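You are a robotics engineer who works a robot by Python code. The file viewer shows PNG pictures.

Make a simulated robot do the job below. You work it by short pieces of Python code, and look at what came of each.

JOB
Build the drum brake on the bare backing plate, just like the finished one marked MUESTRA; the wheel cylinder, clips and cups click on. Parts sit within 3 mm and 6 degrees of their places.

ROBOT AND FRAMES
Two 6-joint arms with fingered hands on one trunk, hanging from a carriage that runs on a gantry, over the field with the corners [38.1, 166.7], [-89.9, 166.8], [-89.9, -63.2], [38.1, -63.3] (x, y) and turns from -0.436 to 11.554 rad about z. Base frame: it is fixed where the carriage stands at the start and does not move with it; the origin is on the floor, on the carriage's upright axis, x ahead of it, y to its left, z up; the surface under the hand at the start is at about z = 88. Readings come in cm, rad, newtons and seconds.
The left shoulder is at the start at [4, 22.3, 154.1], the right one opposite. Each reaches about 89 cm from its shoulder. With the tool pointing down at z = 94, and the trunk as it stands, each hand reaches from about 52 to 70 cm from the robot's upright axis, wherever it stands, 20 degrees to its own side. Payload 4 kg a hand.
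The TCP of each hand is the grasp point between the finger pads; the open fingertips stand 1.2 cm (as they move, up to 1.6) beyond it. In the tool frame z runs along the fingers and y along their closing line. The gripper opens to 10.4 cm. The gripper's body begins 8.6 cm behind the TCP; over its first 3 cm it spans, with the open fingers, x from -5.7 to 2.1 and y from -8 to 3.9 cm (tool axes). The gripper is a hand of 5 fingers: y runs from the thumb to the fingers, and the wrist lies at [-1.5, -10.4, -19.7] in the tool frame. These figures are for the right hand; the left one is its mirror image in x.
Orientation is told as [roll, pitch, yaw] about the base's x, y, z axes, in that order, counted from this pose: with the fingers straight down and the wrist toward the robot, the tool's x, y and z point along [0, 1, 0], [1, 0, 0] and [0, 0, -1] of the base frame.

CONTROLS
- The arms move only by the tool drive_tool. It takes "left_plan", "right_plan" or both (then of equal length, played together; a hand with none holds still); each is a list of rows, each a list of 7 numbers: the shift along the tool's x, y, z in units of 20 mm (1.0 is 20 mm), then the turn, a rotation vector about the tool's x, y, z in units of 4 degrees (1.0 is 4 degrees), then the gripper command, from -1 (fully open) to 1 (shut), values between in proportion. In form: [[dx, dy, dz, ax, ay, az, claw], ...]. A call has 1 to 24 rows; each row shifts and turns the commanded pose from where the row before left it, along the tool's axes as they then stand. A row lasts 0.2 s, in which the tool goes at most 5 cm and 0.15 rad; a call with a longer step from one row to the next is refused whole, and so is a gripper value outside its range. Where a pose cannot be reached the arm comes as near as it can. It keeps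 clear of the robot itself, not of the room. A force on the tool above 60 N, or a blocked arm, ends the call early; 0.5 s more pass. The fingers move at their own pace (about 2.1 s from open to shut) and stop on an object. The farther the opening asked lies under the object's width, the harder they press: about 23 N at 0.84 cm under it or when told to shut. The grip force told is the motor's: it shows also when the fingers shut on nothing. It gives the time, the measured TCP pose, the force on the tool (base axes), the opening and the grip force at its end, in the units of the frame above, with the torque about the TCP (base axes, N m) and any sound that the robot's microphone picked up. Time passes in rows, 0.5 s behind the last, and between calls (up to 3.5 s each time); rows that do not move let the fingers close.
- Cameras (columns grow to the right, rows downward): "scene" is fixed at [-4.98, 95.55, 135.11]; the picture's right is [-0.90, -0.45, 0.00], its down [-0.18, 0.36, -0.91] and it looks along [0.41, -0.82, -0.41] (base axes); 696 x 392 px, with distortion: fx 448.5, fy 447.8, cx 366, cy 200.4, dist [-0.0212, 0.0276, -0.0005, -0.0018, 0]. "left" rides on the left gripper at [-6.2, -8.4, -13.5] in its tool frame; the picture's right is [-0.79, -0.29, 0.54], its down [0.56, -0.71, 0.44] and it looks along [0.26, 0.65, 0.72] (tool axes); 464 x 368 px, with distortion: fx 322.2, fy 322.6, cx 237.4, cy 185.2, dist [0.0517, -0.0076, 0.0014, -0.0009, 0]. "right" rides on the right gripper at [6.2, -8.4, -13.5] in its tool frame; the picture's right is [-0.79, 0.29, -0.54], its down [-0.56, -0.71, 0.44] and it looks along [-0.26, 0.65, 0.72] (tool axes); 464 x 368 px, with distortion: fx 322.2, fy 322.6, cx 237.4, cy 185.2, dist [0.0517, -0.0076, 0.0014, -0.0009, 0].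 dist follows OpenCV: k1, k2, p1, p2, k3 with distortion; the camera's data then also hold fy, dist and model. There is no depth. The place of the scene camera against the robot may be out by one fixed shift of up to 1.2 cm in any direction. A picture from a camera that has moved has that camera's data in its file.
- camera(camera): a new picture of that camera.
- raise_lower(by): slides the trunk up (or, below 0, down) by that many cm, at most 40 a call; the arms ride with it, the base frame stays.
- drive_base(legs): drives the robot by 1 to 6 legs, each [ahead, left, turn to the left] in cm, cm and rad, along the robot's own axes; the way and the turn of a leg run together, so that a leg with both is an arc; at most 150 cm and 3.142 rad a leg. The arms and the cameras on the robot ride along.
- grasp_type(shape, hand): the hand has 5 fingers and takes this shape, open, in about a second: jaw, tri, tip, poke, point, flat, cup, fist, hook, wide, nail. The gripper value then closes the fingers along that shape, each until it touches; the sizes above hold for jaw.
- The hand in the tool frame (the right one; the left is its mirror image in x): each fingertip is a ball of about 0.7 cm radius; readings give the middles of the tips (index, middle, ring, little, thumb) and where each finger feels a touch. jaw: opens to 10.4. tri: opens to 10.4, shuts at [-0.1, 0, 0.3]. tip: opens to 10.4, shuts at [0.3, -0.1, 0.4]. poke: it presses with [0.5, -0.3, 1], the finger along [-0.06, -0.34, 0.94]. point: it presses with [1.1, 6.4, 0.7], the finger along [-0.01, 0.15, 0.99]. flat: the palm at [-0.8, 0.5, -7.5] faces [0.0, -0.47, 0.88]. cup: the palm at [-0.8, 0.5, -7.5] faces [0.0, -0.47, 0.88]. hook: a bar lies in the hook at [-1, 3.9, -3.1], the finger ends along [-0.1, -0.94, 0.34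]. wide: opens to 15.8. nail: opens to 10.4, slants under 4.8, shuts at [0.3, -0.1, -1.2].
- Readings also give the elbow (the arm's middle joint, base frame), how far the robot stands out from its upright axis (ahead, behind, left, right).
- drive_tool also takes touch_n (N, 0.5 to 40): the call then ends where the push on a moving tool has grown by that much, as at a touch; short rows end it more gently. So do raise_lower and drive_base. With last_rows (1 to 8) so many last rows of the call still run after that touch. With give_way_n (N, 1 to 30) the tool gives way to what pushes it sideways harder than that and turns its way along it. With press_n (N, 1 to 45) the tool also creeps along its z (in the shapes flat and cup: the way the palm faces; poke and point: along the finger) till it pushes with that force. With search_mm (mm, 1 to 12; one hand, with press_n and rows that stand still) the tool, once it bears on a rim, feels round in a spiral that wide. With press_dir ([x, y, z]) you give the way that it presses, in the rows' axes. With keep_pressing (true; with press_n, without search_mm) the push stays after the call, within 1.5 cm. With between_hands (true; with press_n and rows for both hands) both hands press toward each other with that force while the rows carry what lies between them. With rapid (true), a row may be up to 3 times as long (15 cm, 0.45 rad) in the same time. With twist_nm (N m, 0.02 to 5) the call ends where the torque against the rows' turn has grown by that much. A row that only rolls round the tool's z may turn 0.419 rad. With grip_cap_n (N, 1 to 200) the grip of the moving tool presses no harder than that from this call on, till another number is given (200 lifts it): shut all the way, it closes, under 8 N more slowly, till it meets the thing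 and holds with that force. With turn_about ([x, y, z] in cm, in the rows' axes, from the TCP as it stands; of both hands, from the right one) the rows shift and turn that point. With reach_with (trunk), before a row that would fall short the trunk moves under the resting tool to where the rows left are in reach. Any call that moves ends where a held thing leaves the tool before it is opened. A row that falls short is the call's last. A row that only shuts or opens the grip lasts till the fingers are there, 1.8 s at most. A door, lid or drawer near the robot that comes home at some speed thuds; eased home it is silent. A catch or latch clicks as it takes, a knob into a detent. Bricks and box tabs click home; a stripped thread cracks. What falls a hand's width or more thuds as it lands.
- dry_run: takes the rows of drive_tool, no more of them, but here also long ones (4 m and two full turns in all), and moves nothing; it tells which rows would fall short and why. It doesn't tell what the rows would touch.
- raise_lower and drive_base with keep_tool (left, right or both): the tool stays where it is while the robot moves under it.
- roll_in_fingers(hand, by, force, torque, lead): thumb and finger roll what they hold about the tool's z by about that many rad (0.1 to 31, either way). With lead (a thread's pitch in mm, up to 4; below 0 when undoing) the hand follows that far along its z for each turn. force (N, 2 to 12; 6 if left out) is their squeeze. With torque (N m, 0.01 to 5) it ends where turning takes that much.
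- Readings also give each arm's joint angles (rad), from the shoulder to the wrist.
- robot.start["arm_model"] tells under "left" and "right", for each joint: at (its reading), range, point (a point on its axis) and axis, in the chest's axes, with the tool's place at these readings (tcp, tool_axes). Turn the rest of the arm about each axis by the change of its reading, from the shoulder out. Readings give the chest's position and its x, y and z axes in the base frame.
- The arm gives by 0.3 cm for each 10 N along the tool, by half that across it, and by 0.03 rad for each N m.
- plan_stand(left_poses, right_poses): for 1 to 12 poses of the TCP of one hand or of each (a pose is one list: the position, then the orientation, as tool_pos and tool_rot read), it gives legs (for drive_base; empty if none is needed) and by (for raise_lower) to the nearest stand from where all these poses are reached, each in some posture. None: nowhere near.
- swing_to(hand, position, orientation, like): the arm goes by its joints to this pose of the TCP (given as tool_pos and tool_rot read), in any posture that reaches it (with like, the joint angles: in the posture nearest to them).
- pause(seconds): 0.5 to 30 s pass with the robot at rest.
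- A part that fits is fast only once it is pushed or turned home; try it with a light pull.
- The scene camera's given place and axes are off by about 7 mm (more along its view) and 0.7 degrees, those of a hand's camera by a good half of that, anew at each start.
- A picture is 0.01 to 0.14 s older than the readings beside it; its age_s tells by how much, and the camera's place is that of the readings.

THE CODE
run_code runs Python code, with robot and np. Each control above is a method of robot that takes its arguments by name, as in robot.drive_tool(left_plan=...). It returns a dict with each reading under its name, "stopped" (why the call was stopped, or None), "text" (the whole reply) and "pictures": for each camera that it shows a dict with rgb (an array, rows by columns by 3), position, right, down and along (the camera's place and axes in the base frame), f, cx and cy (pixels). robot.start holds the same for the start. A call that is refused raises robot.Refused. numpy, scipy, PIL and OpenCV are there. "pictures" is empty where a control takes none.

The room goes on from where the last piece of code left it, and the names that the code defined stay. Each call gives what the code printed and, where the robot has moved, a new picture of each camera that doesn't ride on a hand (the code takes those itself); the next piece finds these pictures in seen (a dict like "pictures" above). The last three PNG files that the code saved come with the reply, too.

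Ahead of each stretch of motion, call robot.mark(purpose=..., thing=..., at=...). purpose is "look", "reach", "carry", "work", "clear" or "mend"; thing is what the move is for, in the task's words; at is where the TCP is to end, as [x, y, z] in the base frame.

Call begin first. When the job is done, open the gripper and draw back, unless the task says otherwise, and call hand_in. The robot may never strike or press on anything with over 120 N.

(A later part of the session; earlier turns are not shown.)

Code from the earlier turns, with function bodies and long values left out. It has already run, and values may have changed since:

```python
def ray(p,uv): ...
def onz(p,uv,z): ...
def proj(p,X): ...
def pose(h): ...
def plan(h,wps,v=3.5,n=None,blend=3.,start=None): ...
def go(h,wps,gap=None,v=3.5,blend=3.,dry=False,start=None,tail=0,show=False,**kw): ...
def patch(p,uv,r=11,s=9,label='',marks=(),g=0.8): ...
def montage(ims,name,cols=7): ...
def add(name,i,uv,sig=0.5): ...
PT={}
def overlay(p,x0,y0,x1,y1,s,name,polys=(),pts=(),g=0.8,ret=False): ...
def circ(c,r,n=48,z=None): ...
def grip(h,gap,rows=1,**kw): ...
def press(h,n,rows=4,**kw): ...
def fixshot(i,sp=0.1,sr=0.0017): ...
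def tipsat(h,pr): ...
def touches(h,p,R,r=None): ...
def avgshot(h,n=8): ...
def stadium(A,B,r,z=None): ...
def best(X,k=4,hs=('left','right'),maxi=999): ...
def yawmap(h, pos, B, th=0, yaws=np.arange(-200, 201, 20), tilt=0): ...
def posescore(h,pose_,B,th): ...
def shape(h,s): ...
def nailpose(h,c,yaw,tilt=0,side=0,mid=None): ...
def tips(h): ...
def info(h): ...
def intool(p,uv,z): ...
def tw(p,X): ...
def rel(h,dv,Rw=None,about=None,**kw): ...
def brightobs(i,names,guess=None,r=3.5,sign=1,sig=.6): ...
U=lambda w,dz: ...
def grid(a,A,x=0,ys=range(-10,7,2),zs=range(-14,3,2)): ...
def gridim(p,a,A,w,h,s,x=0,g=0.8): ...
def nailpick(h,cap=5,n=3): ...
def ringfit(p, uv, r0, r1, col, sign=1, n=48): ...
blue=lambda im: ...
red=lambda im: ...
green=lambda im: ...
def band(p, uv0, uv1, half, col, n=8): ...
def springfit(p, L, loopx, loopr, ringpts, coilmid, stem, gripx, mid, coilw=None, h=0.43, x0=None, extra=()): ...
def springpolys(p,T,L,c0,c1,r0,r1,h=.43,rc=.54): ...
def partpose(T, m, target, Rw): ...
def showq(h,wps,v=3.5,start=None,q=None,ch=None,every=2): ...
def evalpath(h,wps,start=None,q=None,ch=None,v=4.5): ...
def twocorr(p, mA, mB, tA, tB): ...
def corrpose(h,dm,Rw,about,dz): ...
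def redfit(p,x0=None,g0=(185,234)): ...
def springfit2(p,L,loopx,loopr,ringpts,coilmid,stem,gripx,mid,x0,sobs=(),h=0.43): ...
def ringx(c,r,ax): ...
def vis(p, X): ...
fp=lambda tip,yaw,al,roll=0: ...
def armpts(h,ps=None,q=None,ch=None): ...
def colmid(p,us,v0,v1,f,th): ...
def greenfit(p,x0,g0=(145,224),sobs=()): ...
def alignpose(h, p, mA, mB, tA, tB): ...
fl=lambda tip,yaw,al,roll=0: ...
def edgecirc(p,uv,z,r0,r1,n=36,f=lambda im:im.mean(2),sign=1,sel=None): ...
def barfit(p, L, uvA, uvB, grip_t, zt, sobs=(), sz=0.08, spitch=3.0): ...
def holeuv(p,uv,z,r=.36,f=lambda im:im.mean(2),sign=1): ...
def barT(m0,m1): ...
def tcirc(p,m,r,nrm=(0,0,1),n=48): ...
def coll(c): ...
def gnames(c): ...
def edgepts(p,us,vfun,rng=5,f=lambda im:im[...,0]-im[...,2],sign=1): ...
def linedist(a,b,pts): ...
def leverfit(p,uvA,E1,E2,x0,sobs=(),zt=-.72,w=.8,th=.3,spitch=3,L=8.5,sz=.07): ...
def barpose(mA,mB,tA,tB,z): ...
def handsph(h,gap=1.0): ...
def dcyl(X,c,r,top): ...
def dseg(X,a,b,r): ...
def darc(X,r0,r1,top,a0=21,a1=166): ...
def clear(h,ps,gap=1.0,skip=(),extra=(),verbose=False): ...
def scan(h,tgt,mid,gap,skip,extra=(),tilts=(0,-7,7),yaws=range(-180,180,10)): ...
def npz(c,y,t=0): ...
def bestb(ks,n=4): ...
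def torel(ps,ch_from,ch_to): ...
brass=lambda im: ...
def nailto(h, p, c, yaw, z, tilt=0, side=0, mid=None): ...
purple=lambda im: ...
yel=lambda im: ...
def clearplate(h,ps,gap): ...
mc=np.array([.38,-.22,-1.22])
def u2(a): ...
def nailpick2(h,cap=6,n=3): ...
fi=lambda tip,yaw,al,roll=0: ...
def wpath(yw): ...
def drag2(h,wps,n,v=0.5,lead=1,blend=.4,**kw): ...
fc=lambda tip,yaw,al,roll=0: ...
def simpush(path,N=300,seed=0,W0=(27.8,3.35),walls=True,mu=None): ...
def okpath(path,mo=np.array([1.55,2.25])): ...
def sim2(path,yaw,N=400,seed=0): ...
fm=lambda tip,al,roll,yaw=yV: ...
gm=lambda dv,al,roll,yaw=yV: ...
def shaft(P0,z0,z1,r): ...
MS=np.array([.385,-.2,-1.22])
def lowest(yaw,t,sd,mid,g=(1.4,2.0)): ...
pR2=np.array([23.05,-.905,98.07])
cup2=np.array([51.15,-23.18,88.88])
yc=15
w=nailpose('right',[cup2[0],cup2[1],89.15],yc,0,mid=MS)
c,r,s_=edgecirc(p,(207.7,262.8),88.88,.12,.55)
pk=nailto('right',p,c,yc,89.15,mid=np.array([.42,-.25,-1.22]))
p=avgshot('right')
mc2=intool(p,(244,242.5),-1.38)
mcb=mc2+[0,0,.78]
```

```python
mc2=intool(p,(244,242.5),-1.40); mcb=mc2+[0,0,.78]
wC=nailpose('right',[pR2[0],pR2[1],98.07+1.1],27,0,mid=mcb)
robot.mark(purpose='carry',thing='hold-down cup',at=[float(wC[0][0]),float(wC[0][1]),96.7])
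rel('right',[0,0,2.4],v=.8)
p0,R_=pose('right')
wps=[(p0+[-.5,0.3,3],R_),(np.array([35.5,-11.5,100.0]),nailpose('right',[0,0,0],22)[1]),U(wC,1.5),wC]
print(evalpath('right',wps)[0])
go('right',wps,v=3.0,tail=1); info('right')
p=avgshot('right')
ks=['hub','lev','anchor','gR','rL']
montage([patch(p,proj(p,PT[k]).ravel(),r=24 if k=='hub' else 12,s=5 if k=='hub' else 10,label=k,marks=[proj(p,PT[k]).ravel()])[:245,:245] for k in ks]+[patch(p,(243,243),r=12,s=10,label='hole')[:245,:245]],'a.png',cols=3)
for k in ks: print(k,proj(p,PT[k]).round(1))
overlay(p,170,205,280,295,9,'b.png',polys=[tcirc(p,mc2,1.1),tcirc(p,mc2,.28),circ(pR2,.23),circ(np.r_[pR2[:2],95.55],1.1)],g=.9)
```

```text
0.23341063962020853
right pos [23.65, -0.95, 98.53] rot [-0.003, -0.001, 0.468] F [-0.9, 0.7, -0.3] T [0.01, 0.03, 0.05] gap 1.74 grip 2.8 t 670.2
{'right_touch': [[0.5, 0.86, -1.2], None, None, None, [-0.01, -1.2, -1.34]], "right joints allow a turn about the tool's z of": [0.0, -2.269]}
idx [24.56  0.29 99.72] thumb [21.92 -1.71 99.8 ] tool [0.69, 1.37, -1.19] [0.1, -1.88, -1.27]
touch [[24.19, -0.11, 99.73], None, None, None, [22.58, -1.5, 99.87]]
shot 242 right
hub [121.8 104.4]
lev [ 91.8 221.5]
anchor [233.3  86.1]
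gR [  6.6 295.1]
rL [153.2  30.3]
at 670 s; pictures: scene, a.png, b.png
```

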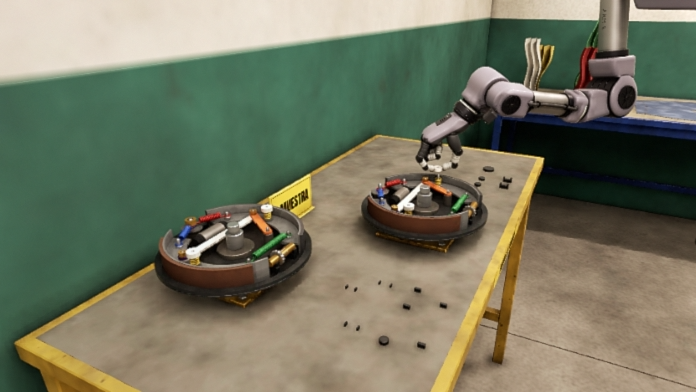

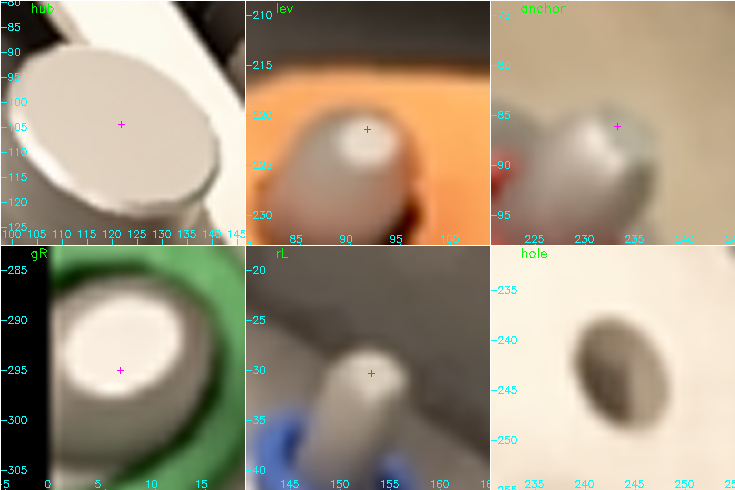

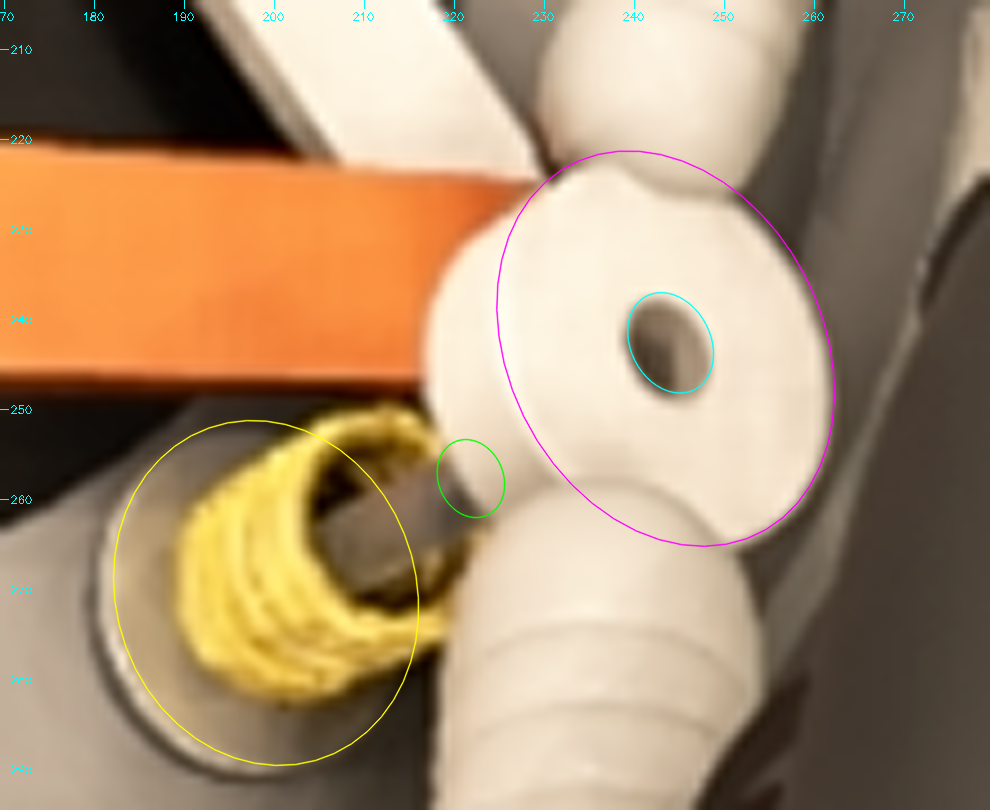

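```python
i=p['i']
ch_=edgecirc(p,(120.5,105.5),98.5,.7,1.4,sign=-1); print(ch_)
add('hub',i,proj(p,ch_[0]).ravel(),.8); add('lev',i,(92.1,222.6),.5); add('anchor',i,(233.8,87.3),1.0); add('rL',i,(153.5,30.5),.8); add('gR',i,(7.0,292.5),3.0)
fixshot(i,sp=.15)
mc2=intool(p,(243.5,243.3),-1.38); mcb=mc2+[0,0,.78]
dv=np.r_[pR2[:2],98.07+.25]-tw(p,mcb).ravel(); print(mc2,dv)
rel('right',dv,v=.6,tail=1); info('right')
p=avgshot('right')
ks=['hub','lev','anchor','gR','rL']
montage([patch(p,proj(p,PT[k]).ravel(),r=24 if k=='hub' else 12,s=5 if k=='hub' else 10,label=k,marks=[proj(p,PT[k]).ravel()])[:245,:245] for k in ks]+[patch(p,(243,243),r=12,s=10,label='hole')[:245,:245]],'a.png',cols=3)
for k in ks: print(k,proj(p,PT[k]).round(1))
overlay(p,170,205,280,295,9,'b.png',polys=[tcirc(p,mc2,1.1),tcirc(p,mc2,.28),circ(pR2,.23),circ(np.r_[pR2[:2],95.55],1.1),tcirc(p,mcb,1.1)],g=1.0)
```

```text
(array([22.94192025,  8.75926157, 98.5       ]), np.float64(1.0328719055430575), np.float64(0.052155001060296496))
DP [0.02 0.04 0.02] [ 0.    0.01 -0.01] [ 2.3 -0.2 -0.5 -0.6 -0.5 -0.2 -0.3  0.5 -0.1  1.3]
[ 0.36324149 -0.3188528  -1.38      ] [-0.16197286 -0.11831757 -0.95930151]
right pos [23.38, -0.95, 97.6] rot [-0.003, -0.001, 0.468] F [0.6, -0.3, 0.4] T [0.04, 0.0, -0.02] gap 1.74 grip 2.9 t 671.0
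{'right_touch': [[0.46, 0.97, -1.2], None, None, None, [0.03, -1.2, -1.32]], "right joints allow a turn about the tool's z of": [0.0, -2.269]}
idx [24.29  0.29 98.79] thumb [21.65 -1.71 98.87] tool [0.69, 1.37, -1.19] [0.1, -1.88, -1.27]
touch [[24.04, -0.1, 98.8], None, None, None, [22.29, -1.46, 98.92]]
shot 243 right
hub [129.9  91.8]
lev [100.3 211.2]
anchor [240.6  77.6]
gR [ 14.  285.2]
rL [159.4  20. ]
at 671 s; pictures: scene, a.png, b.png
```

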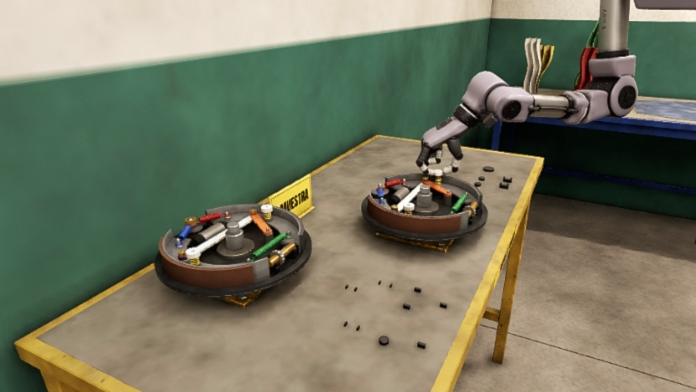

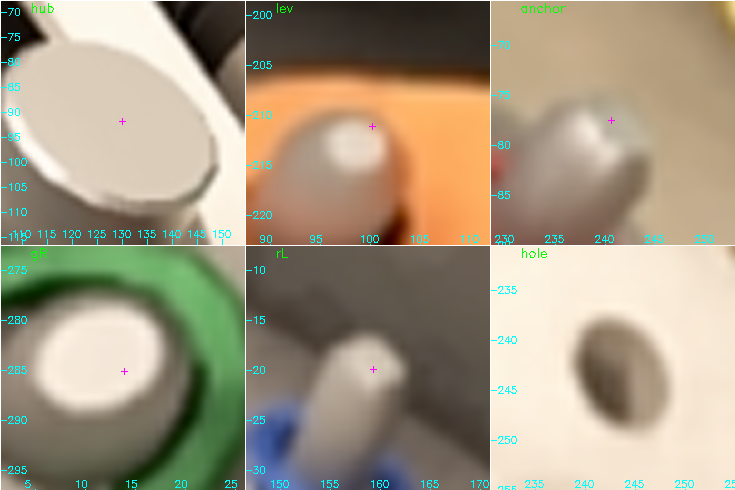

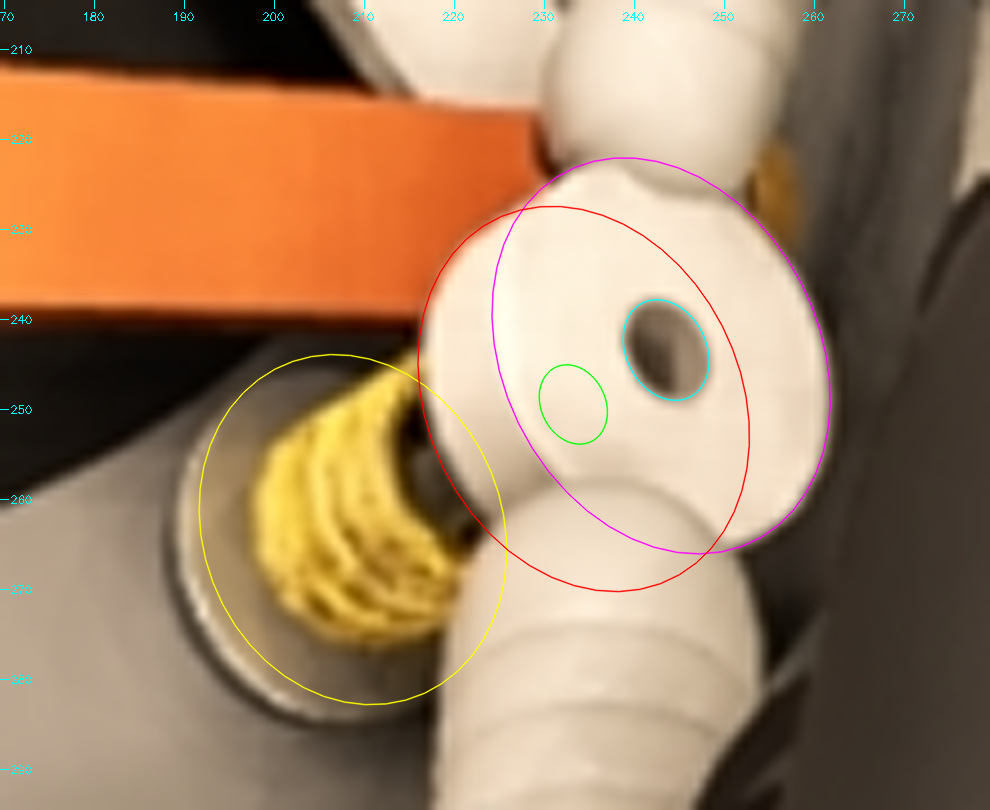

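```python
i=p['i']
ch_=edgecirc(p,(127.5,92.5),98.5,.7,1.4,sign=-1); print(ch_)
add('hub',i,proj(p,ch_[0]).ravel(),.8); add('lev',i,(98.7,213.0),.5); add('anchor',i,(240.6,78.0),1.0); add('rL',i,(159.3,19.4),.8); add('gR',i,(11.5,283.8),3.0)
fixshot(i,sp=.15)
e=pR2-tw(p,mcb).ravel(); print(e)
assert np.abs(e[:2]).max()<.15
p0,R_=pose('right')
go('right',[(p0+[e[0],e[1],-.1],R_),(p0+[e[0],e[1],-1.3],R_)],v=.3,blend=.1,touch_n=2.5); info('right')
p=avgshot('right'); print(tw(p,mcb))
overlay(p,190,200,280,285,10,'b.png',polys=[tcirc(p,mc2,1.1),tcirc(p,mc2,.28)],g=1.0)
```

```text
(array([23.05985989,  8.82006516, 98.5       ]), np.float64(1.1196930813756814), np.float64(0.14677957817260337))
DP [ 0.13  0.06 -0.09] [-0.02  0.    0.02] [-0.5  0.7  0.2 -0.3  0.4 -0.7 -0.4  0.3 -0.1  1.4]
[-0.0532157  -0.08252402 -0.18455091]
STOPPED: stopped in row 6 (right hand): the force on the tool changed by as much as was asked; the commanded pose now lies on the row's line, as far along as the tool got
right pos [23.34, -1.09, 96.81] rot [-0.003, -0.001, 0.468] F [-0.3, 0.5, 0.4] T [-0.02, 0.01, 0.03] gap 1.74 grip 3.5 t 672.8
{'right_touch': [[0.45, 0.88, -1.17], None, None, None, [0.02, -1.29, -1.29]], "right joints allow a turn about the tool's z of": [0.0, -2.443], 'stopped in row 6 (right hand)': "the force on the tool changed by as much as was asked; the commanded pose now lies on the row's line, as far along as the tool got"}
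idx [24.15  0.12 97.98] thumb [21.6  -1.87 98.26] tool [0.71, 1.27, -1.17] [0.08, -1.9, -1.45]
touch [[23.92, -0.29, 97.98], None, None, None, [22.18, -1.65, 98.1]]
shot 244 right
[22.94574273 -0.79326937 97.3863045 ]
at 673 s; pictures: scene, b.png
```

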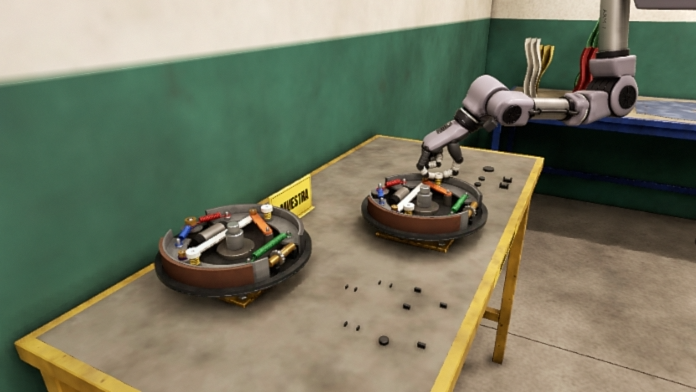

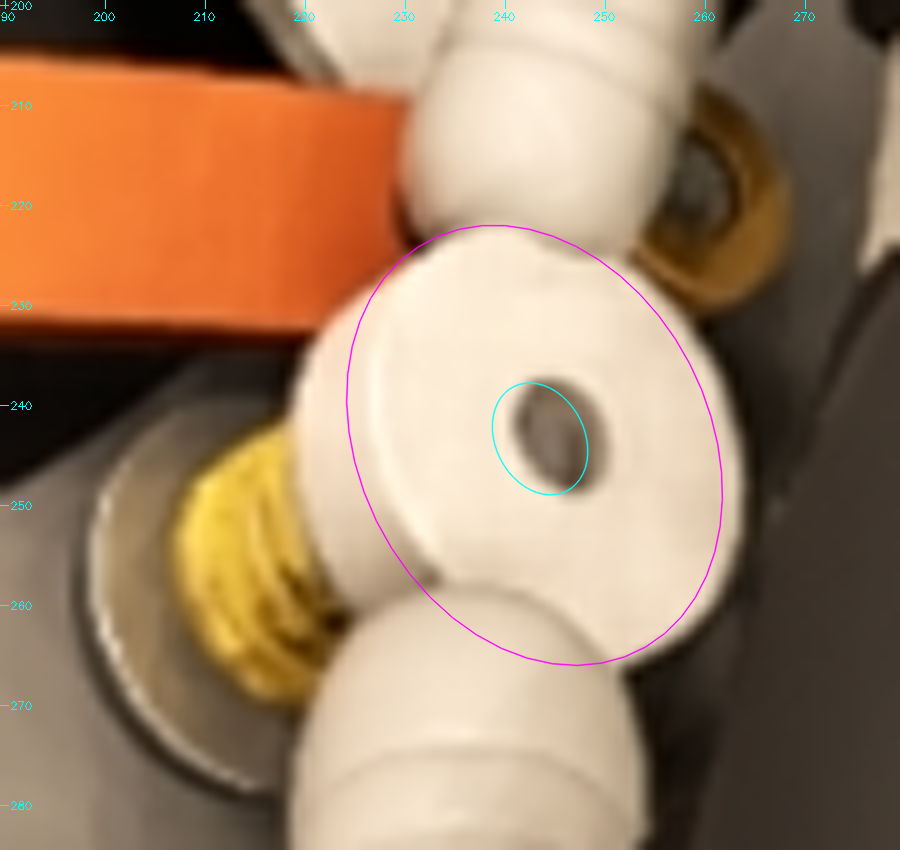

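```python
robot.mark(purpose='work',thing='hold-down cup',at=[23.34,-1.09,96.4])
pdv=(pose('right')[1].T@[0,0,-1.]).tolist()
r=press('right',4,rows=6,grip_cap_n=18,press_dir=pdv); info('right')
print([l for l in r['text'].split('\n') if 'heard' in l or 'press' in l])
p=avgshot('right'); print(tw(p,mcb))
overlay(p,190,200,280,285,10,'b.png',polys=[tcirc(p,mc2,1.1),tcirc(p,mc2,.28)],g=1.0)
```

```text
right pos [23.23, -1.05, 96.34] rot [-0.003, -0.001, 0.468] F [-4.0, 2.0, 2.7] T [-0.01, -0.04, -0.05] gap 1.63 grip 18.0 t 674.1
{'left_mean force': [-0.23, -0.05, -0.03], 'right_mean force': [-2.23, 1.33, 2.56], 'right_touch': [[0.43, 0.87, -1.31], None, None, None, [-0.04, -1.34, -1.39]], "right joints allow a turn about the tool's z of": [0.175, -2.443], 'heard': 'snap'}
right pos [23.23, -1.05, 96.34] rot [-0.003, -0.001, 0.468] F [-4.0, 2.0, 2.7] T [-0.01, -0.04, -0.05] gap 1.63 grip 18.0 t 674.1
{'left_mean force': [-0.23, -0.05, -0.03], 'right_mean force': [-2.23, 1.33, 2.56], 'right_touch': [[0.43, 0.87, -1.31], None, None, None, [-0.04, -1.34, -1.39]], "right joints allow a turn about the tool's z of": [0.175, -2.443], 'heard': 'snap'}
idx [23.97  0.12 97.56] thumb [21.65 -1.74 97.77] tool [0.71, 1.19, -1.22] [0.09, -1.72, -1.43]
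touch [[23.81, -0.27, 97.65], None, None, None, [22.05, -1.69, 97.73]]
['heard: snap']
shot 245 right
[22.81347222 -0.83271364 97.22695288]
at 674 s; pictures: scene, b.png
```

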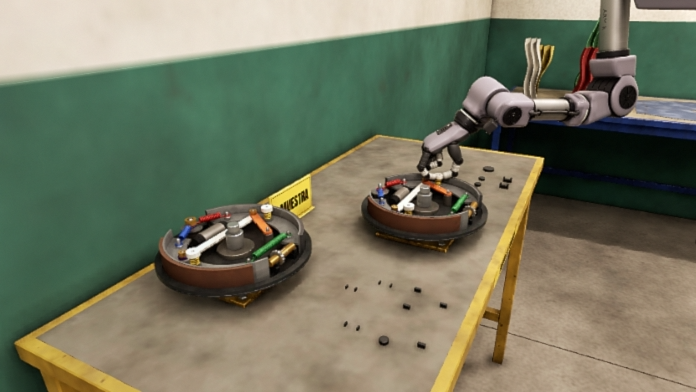

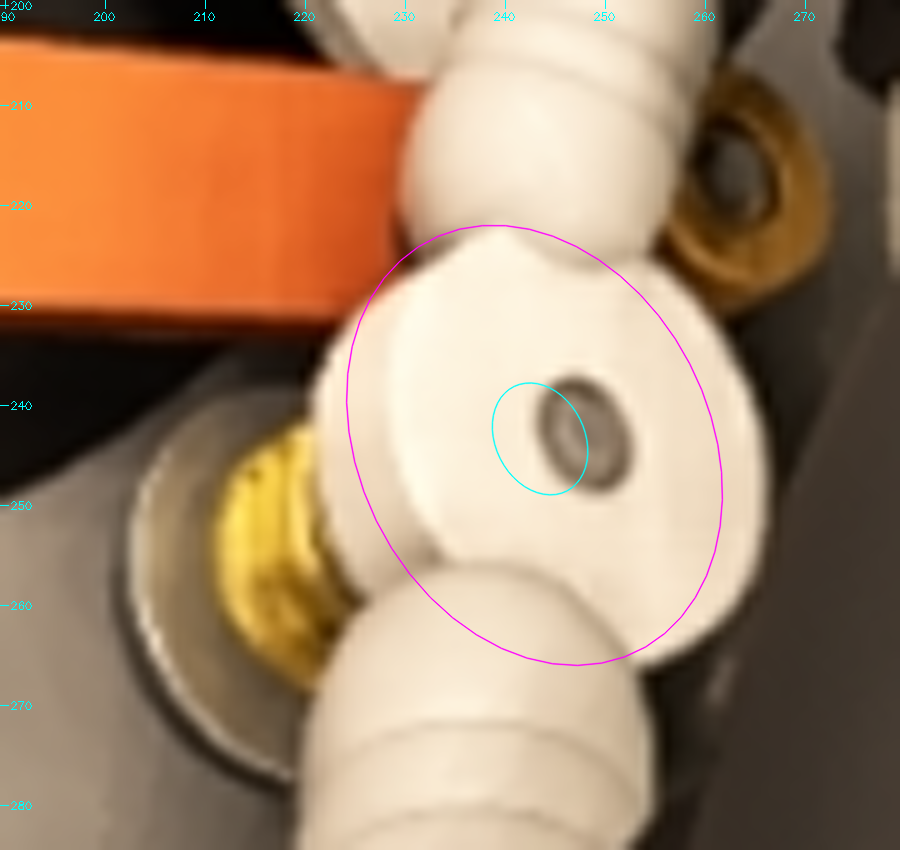

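```python
rel('right',[-.05,.03,.42],v=.2,tail=3); info('right')
```

```text
right pos [23.25, -0.99, 96.64] rot [-0.003, 0.0, 0.468] F [-0.5, 2.6, -3.8] T [-0.02, 0.01, 0.02] gap 1.46 grip 17.9 t 675.6
{'left_mean force': [-0.05, -0.13, 0.13], 'right_mean force': [-0.36, 2.77, -3.63], 'right_touch': [[0.51, 0.89, -1.18], None, None, None, [0.0, -1.19, -1.31]], "right joints allow a turn about the tool's z of": [0.0, -2.443]}
idx [24.01  0.15 97.84] thumb [21.73 -1.81 97.97] tool [0.67, 1.19, -1.2] [-0.05, -1.73, -1.33]
touch [[23.81, -0.13, 97.82], None, None, None, [22.19, -1.52, 97.95]]
at 676 s; pictures: scene
```

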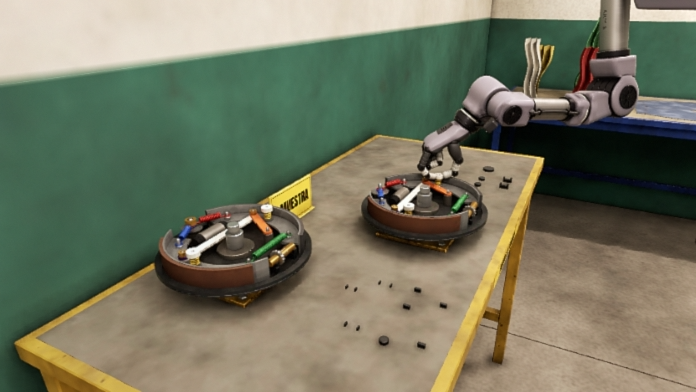

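```python
robot.mark(purpose='clear',thing='hold-down cup',at=[23.25,-1.0,100.0])
grip('right',2.7,rows=1,grip_cap_n=6)
rel('right',[0,0,3.2],v=1.2); info('right')
p=avgshot('right')
u=proj(p,np.r_[pR2[:2],97.]).ravel()
overlay(p,int(u[0])-50,int(u[1])-40,int(u[0])+50,int(u[1])+40,10,'b.png',polys=[circ(np.r_[pR2[:2],98.1],1.1),circ(pR2,.23),circ(np.r_[pR2[:2],95.55],1.1)],g=1)
cA=np.array([21.5,-11.4,89.05])
for yaw in (-40,-25,-10,0,10,25):
    w=nailpose('right',[cA[0],cA[1],89.15],yaw,0,mid=MS)
    w1=(np.array([22.3,-10.0,99.0]),nailpose('right',[0,0,0],yaw+(27-yaw)*.25)[1])
    print(yaw,round(evalpath('right',[w1,U(w,5),w])[0],2),clearplate('right',w,3.3),min(clearplate('right',q_,3.3)[0] for q_ in plan('right',[w1,U(w,5),w],1.5)[3:]))
```

```text
right pos [23.4, -1.18, 100.03] rot [-0.003, -0.003, 0.468] F [0.4, 0.7, 0.4] T [-0.01, -0.01, 0.03] gap 2.79 grip 0.1 t 678.8
{"right joints allow a turn about the tool's z of": [0.0, -2.269]}
idx [ 24.75   0.48 101.15] thumb [ 21.56  -2.13 101.34] tool [0.87, 1.96, -1.12] [-0.02, -2.07, -1.32]
shot 246 right
-40 0.19 (1.63, [6.2, -8.4, -13.5, 2.5], 0.38) 1.63
-25 0.21 (1.64, [6.2, -8.4, -13.5, 2.5], 0.38) 1.64
-10 0.23 (2.43, [6.2, -8.4, -13.5, 2.5], 0.38) 2.43
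0 0.23 (3.56, [6.2, -8.4, -13.5, 2.5], 0.38) 2.7
10 0.23 (4.05, [1.0, 3.7, -5.6, 1.0], 0.38) 2.72
25 0.24 (3.03, [0.9, 4.1, -4.6, 1.0], 0.38) 2.67
at 679 s; pictures: scene, b.png
```

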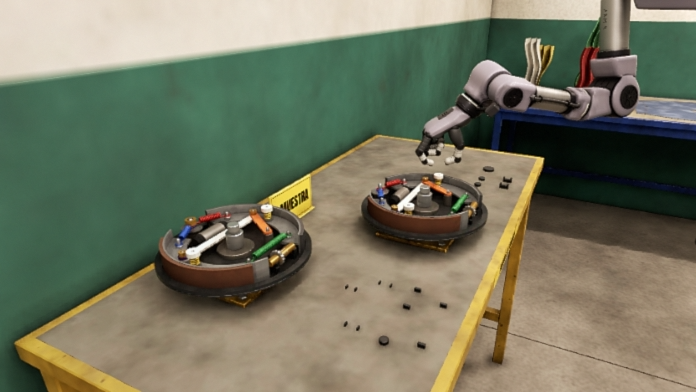

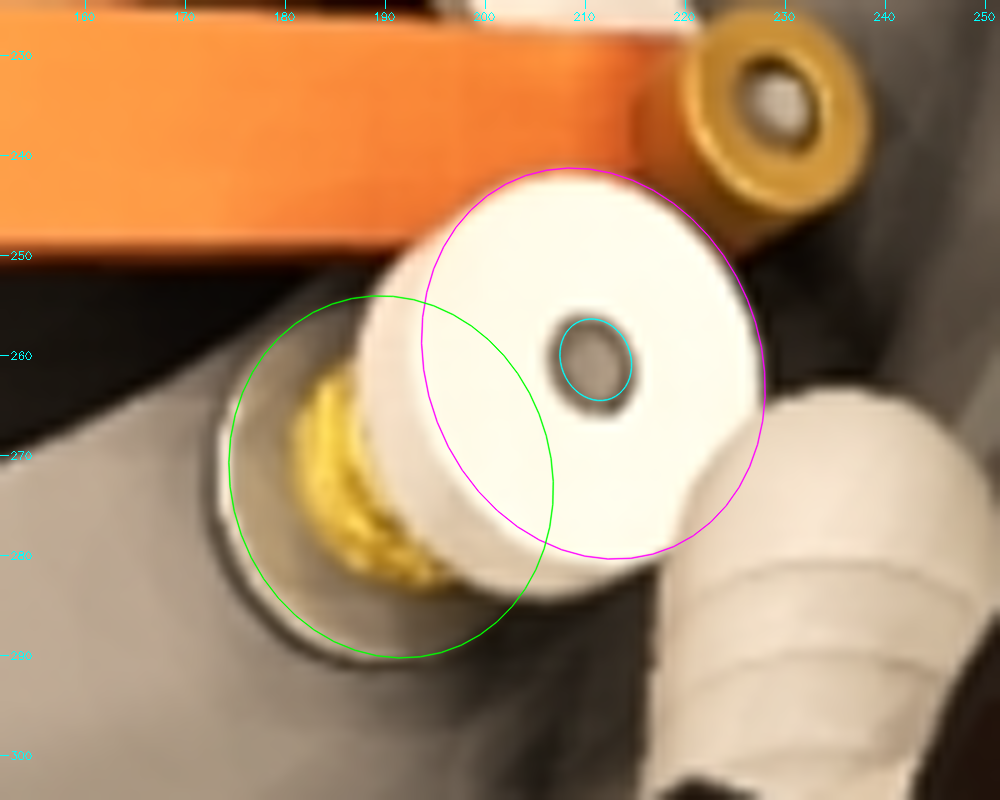

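```python
ya=0
w=nailpose('right',[cA[0],cA[1],89.15],ya,0,mid=MS)
robot.mark(purpose='reach',thing='anchor pin clip',at=[float(x) for x in w[0]])
go('right',[(np.array([22.3,-10.2,99.3]),nailpose('right',[0,0,0],7)[1]),U(w,5.5),U(w,2.9)],gap=3.3,v=2.8,tail=1); info('right')
p=avgshot('right')
overlay(p,140,160,340,340,5,'a.png',polys=[circ(cA,1.08),circ(cA,.5),circ(cA,1.08,z=88.07)])
```

```text
right pos [21.65, -11.51, 90.74] rot [0.001, 0.006, 0.002] F [-0.2, -0.6, -0.6] T [0.02, 0.02, 0.01] gap 3.33 grip 0.0 t 681.5
{"right joints allow a turn about the tool's z of": [1.745, -3.142]}
idx [ 23.96 -10.71  91.95] thumb [ 19.19 -11.53  92.01] tool [0.8, 2.3, -1.22] [-0.01, -2.47, -1.26]
shot 247 right
at 681 s; pictures: scene, a.png
```

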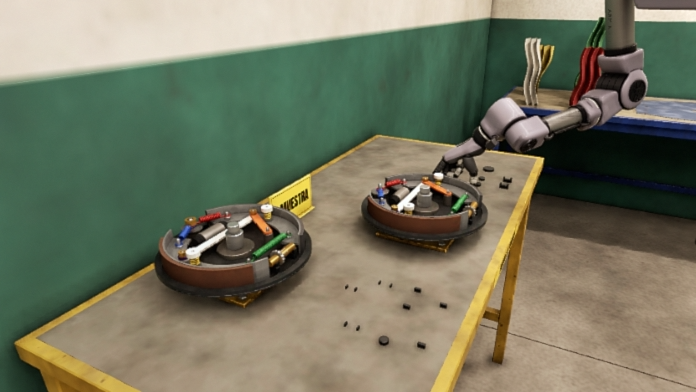

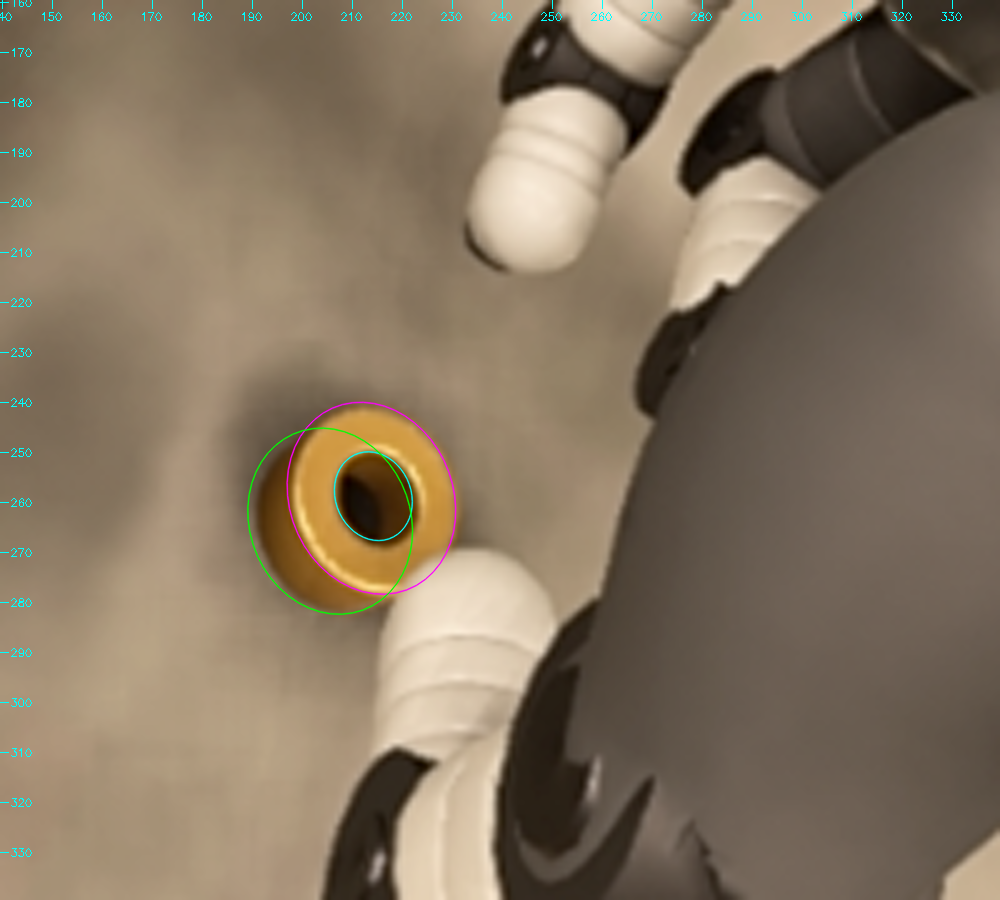

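```python
c,r,s_=edgecirc(p,(215.3,259.1),89.0,.3,.75); print(c,r,s_,p['tp'],p['rp'])
assert abs(r-.52)<.08
pk=nailto('right',p,c,ya,89.2,mid=np.array([.40,-.25,-1.22]))
print(pk[0],pose('right')[0])
go('right',[pk],v=1.1,touch_n=2.5); info('right')
nailpick('right',6,n=2.5)
p=avgshot('right')
overlay(p,190,190,300,300,8,'a.png',polys=[tcirc(p,mc+[0,0,-.2],1.05),tcirc(p,mc+[0,0,-.2],.52)]); print(p['tp'],p['rp'])
```

```text
[ 21.51840872 -11.48717685  89.        ] 0.5342881999216794 0.00966170349415056 [ 21.62325243 -11.68537736  90.8319537 ] [ 21.65 -11.51  90.74]
[ 21.79515629 -11.71179948  87.98      ] [ 21.65 -11.51  90.74]
right pos [21.74, -11.81, 87.88] rot [0.002, -0.001, 0.001] F [0.7, 0.5, 0.4] T [0.01, 0.02, 0.0] gap 3.33 grip 0.1 t 683.0
{"right joints allow a turn about the tool's z of": [1.92, -3.316]}
idx [ 24.04 -11.01  89.1 ] thumb [ 19.27 -11.82  89.14] tool [0.8, 2.3, -1.22] [-0.01, -2.47, -1.26]
right pos [21.73, -11.77, 87.61] rot [0.002, -0.002, 0.001] F [0.0, 0.0, 0.1] T [-0.01, 0.03, -0.01] gap 3.33 grip 0.1 t 684.5
{'left_mean force': [0.06, -0.18, 0.14], 'right_mean force': [-0.05, -0.1, -0.07], "right joints allow a turn about the tool's z of": [2.094, -3.491]}
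right pos [21.7, -11.68, 87.43] rot [0.004, -0.002, 0.001] F [-0.7, -0.2, 2.6] T [0.01, 0.0, 0.02] gap 1.59 grip 5.9 t 686.9
{'left_mean force': [-0.16, -0.09, -0.38], 'right_mean force': [-0.41, 0.07, 2.64], 'right_touch': [[0.36, 0.81, -1.02], None, None, None, [0.06, -1.27, -1.21]], "right joints allow a turn about the tool's z of": [2.094, -3.491]}
idx [ 22.9  -11.    88.67] thumb [ 19.86 -11.7   88.83] tool [0.68, 1.2, -1.23] [-0.01, -1.84, -1.4]
touch [[22.51, -11.32, 88.45], None, None, None, [20.43, -11.63, 88.64]]
shot 248 right
[ 21.67483474 -11.79784547  87.59158939] [ 21.7  -11.68  87.43]
at 687 s; pictures: scene, a.png
```

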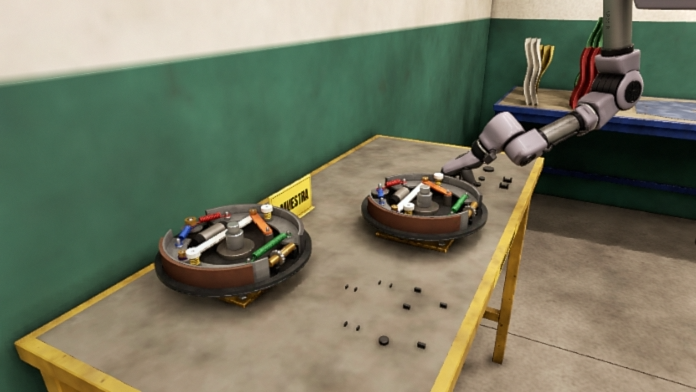

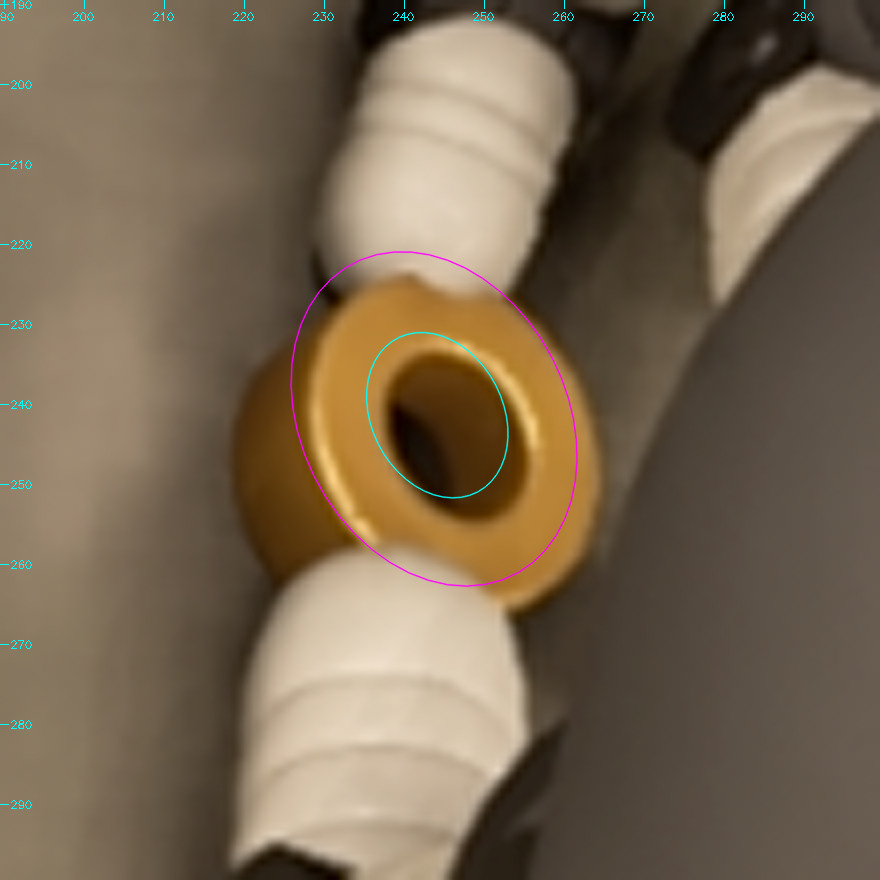

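```python
ma=intool(p,(246.6,243.8),-1.45); mab=ma+[0,0,.92]; print(ma)
an=PT['anchor'].copy()
ex=[(np.r_[pR2[:2],0],1.1,98.15),(np.r_[PT['pinL'][:2],0],1.1,98.15)]
for yaw in (-45,-30,-15,0,15,30):
    w=nailpose('right',[an[0],an[1],96.25],yaw,0,mid=mab)
    p0,R_=pose('right')
    wps=[(p0+[0,0,6],R_),(np.array([23,-9.5,100.]),R_),U(w,4.3),w]
    print(yaw,[(round(float(x[0]),2),x[1]) for x in (clear('right',w,g,skip=('anchor',),extra=ex) for g in (1.6,2.6))],round(evalpath('right',wps)[0],2))
```

```text
[ 0.22972797 -0.29234925 -1.45      ]
-45 [(-0.09, 'blue'), (-0.0, 'blue')] 0.22
-30 [(0.15, 'blue'), (0.34, 'blue')] 0.22
-15 [(0.42, 'blue'), (0.32, 'cyl')] 0.24
0 [(0.28, 'red'), (0.29, 'cyl')] 0.26
15 [(-0.01, 'red'), (0.26, 'red')] 0.27
30 [(-0.25, 'red'), (-0.09, 'red')] 0.28
at 687 s; pictures: none, as the robot has not moved
```

```python
wA=nailpose('right',[an[0],an[1],97.24+1.2],-10,0,mid=mab)
robot.mark(purpose='carry',thing='anchor pin clip',at=[float(wA[0][0]),float(wA[0][1]),95.8])
rel('right',[0,0,2.4],v=.8)
p0,R_=pose('right')
wps=[(p0+[0,0,5],R_),(np.array([23.2,-10.0,100.2]),R_),U(wA,2.2),wA]
print(evalpath('right',wps)[0],min(clear('right',q_,1.6,skip=('anchor',),extra=ex)[0] for q_ in plan('right',wps,1.5)),min(clearplate('right',q_,1.6)[0] for q_ in plan('right',wps,1.5)))
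go('right',wps,v=2.8,tail=1); info('right')
p=avgshot('right')
overlay(p,0,0,464,368,2,'a.png',pts=[PT[k] for k in ('sR','lev','hub','rR','rL','anchor','sL2','pinL')])
overlay(p,170,205,280,295,9,'b.png',polys=[tcirc(p,ma,1.05),tcirc(p,ma,.53),circ(an,.3),circ(np.r_[an[:2],96.3],.5)],g=.8)
```

```text
0.24520582004344582 2.142817095011913 1.08
right pos [34.09, 8.79, 97.83] rot [-0.008, -0.006, -0.173] F [-0.1, 0.3, -0.5] T [-0.03, 0.04, -0.03] gap 1.44 grip 5.8 t 692.1
{'right_touch': [[0.38, 0.87, -1.0], None, None, None, [0.02, -1.17, -1.2]], "right joints allow a turn about the tool's z of": [1.047, -2.793]}
idx [35.38  9.26 99.06] thumb [32.29  9.13 99.17] tool [0.68, 1.2, -1.23] [0.01, -1.82, -1.35]
touch [[35.01, 9.02, 98.83], None, None, None, [32.94, 9.02, 99.02]]
shot 249 right
at 692 s; pictures: scene, a.png, b.png
```

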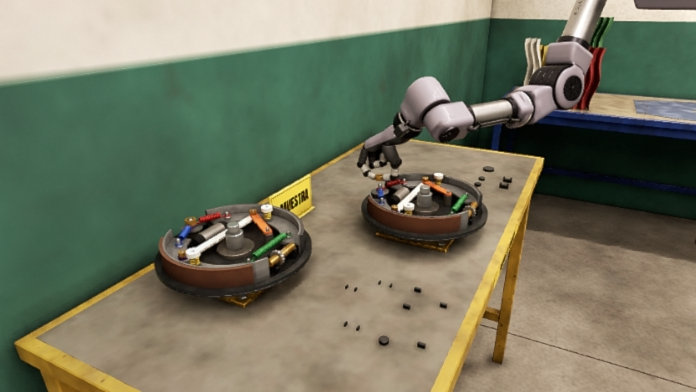

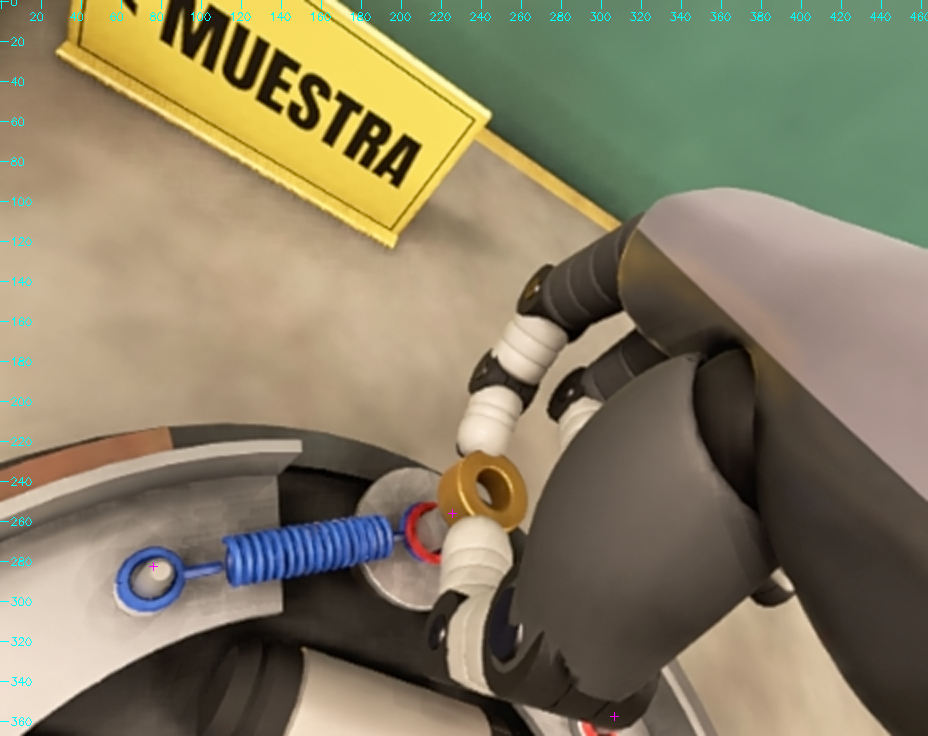

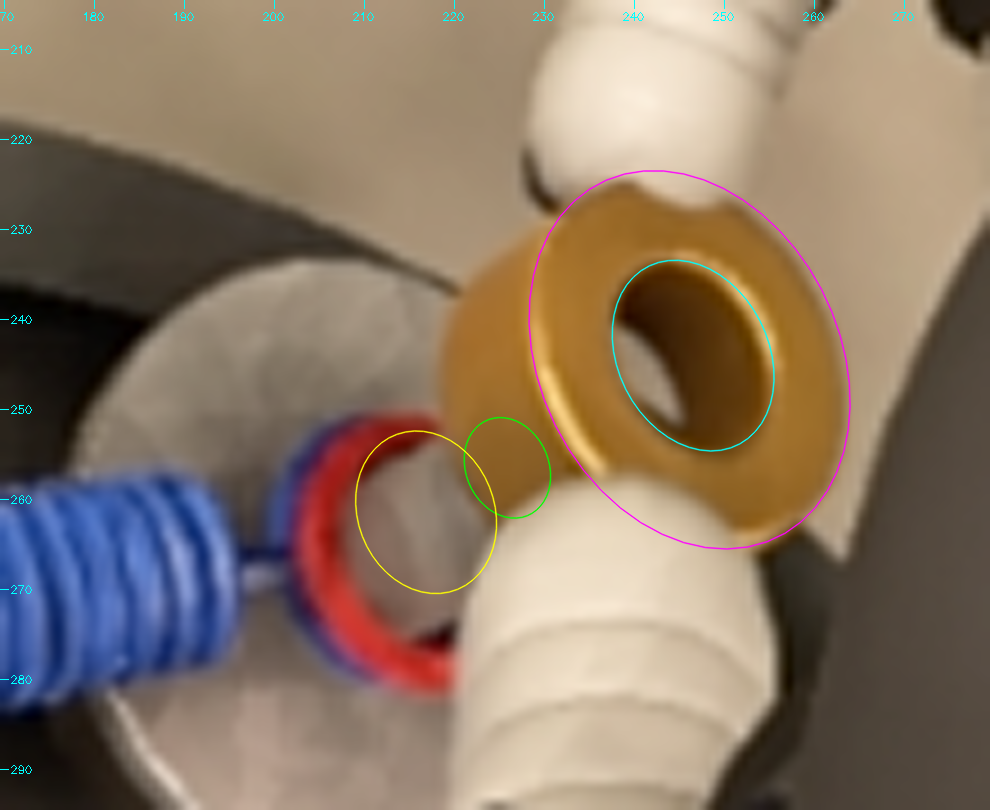

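```python
print(proj(p,PT['rL']))
overlay(p,45,225,245,315,5,'a.png',pts=[PT['rL']],g=.8)
overlay(p,190,240,240,290,18,'b.png',g=.7)
for z in (95.5,95.7):
    pts=np.array([onz(p,uv,z) for uv in [(177.7,254),(182,244.5),(190,237),(200,233.3),(210,233.3),(220,237),(181.5,281.5),(186,288),(191.5,294.5),(200,301),(208,303.5)]])
    A=np.c_[2*pts[:,:2],np.ones(len(pts))]; s=np.linalg.lstsq(A,(pts[:,:2]**2).sum(1),rcond=None)[0]; r=np.sqrt(s[2]+s[:2]@s[:2]); print(z,s[:2],r,(np.linalg.norm(pts[:,:2]-s[:2],axis=1)-r).round(2))
print(onz(p,(215.7,265),96.25),tw(p,mab))
```

```text
[ 76.15673879 282.73969098]
95.5 [33.79376176  8.85345376] 1.9852387142279277 [ 0.04  0.03 -0.   -0.02 -0.01  0.01 -0.02 -0.05 -0.03  0.02  0.04]
95.7 [33.70458055  8.94782752] 1.9603854900512472 [ 0.04  0.03 -0.   -0.02 -0.01  0.01 -0.02 -0.05 -0.03  0.02  0.04]
[33.63757773  8.85573263 96.25      ] [33.85413687  8.92122449 98.3675394 ]
at 692 s; pictures: a.png, b.png
```

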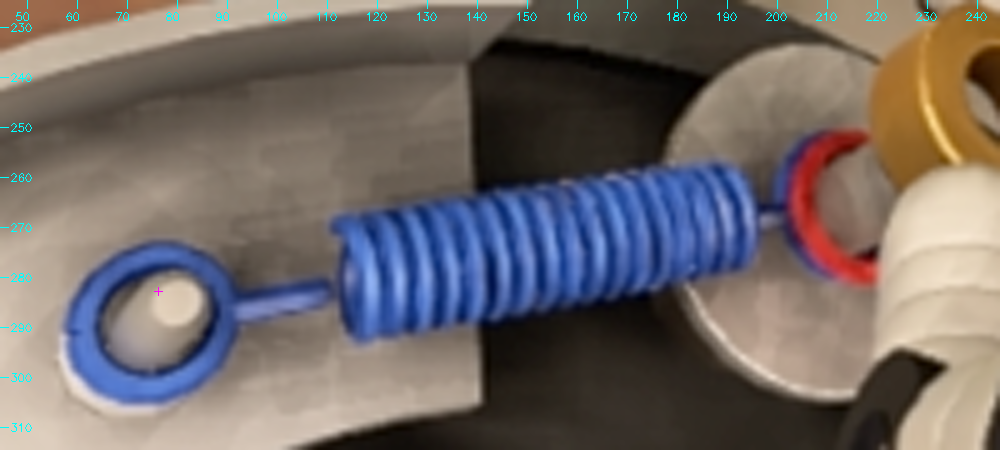

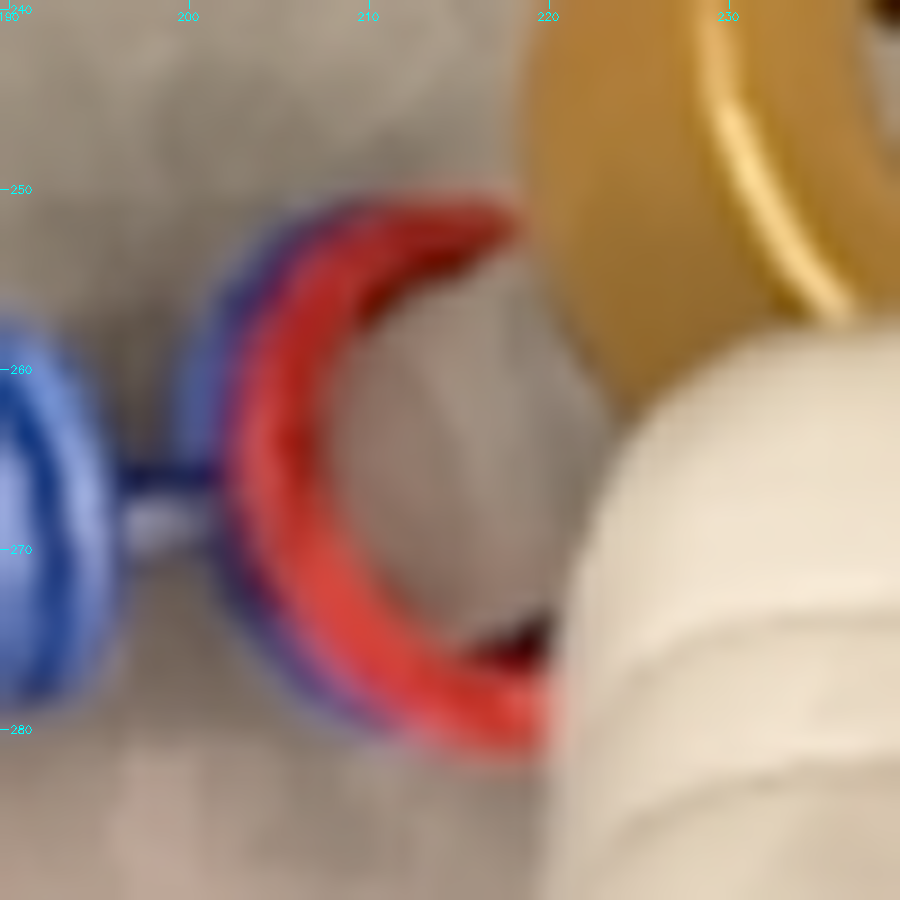

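```python
def latoff(p,uv,P0):
    dd=ray(p,uv)[0]; n_=np.cross([0,0,1],dd); n_/=np.linalg.norm(n_); return n_@(p['position']-P0),n_
o=[latoff(p,uv,an) for uv in [(210,257.7),(218,253.6),(214.5,275.8),(220,273.4)]]
print([round(x[0],3) for x in o],o[0][1])
lat=np.mean([x[0] for x in o]); n_=o[0][1]*.5+o[2][1]*.5
gp=np.array([33.77,8.88,an[2]]); print('gp lateral',n_@(gp-an))
print(onz(p,(80.3,284),PT['rL'][2]),PT['rL'])
an2=gp+n_*(lat-n_@(gp-an)); print(an2,p['tp'],p['rp'])
overlay(p,170,205,280,310,9,'b.png',polys=[circ(np.r_[an2[:2],96.2],.52),circ(np.r_[an2[:2],95.55],1.98),tcirc(p,mab,1.03)]+shaft(an2,96.2,97,.52),g=.8)
```

```text
[np.float64(0.355), np.float64(0.332), np.float64(-0.646), np.float64(-0.659)] [ 0.70056678  0.71358685 -0.        ]
gp lateral -0.03507964115768006
[30.56757836 14.95004656 96.65759553] [30.568646   15.1155755  96.65759553]
[33.68236224  8.79892593 97.24346261] [34.10442305  8.64076081 97.84043412] [34.09  8.79 97.83]
at 692 s; pictures: b.png
```

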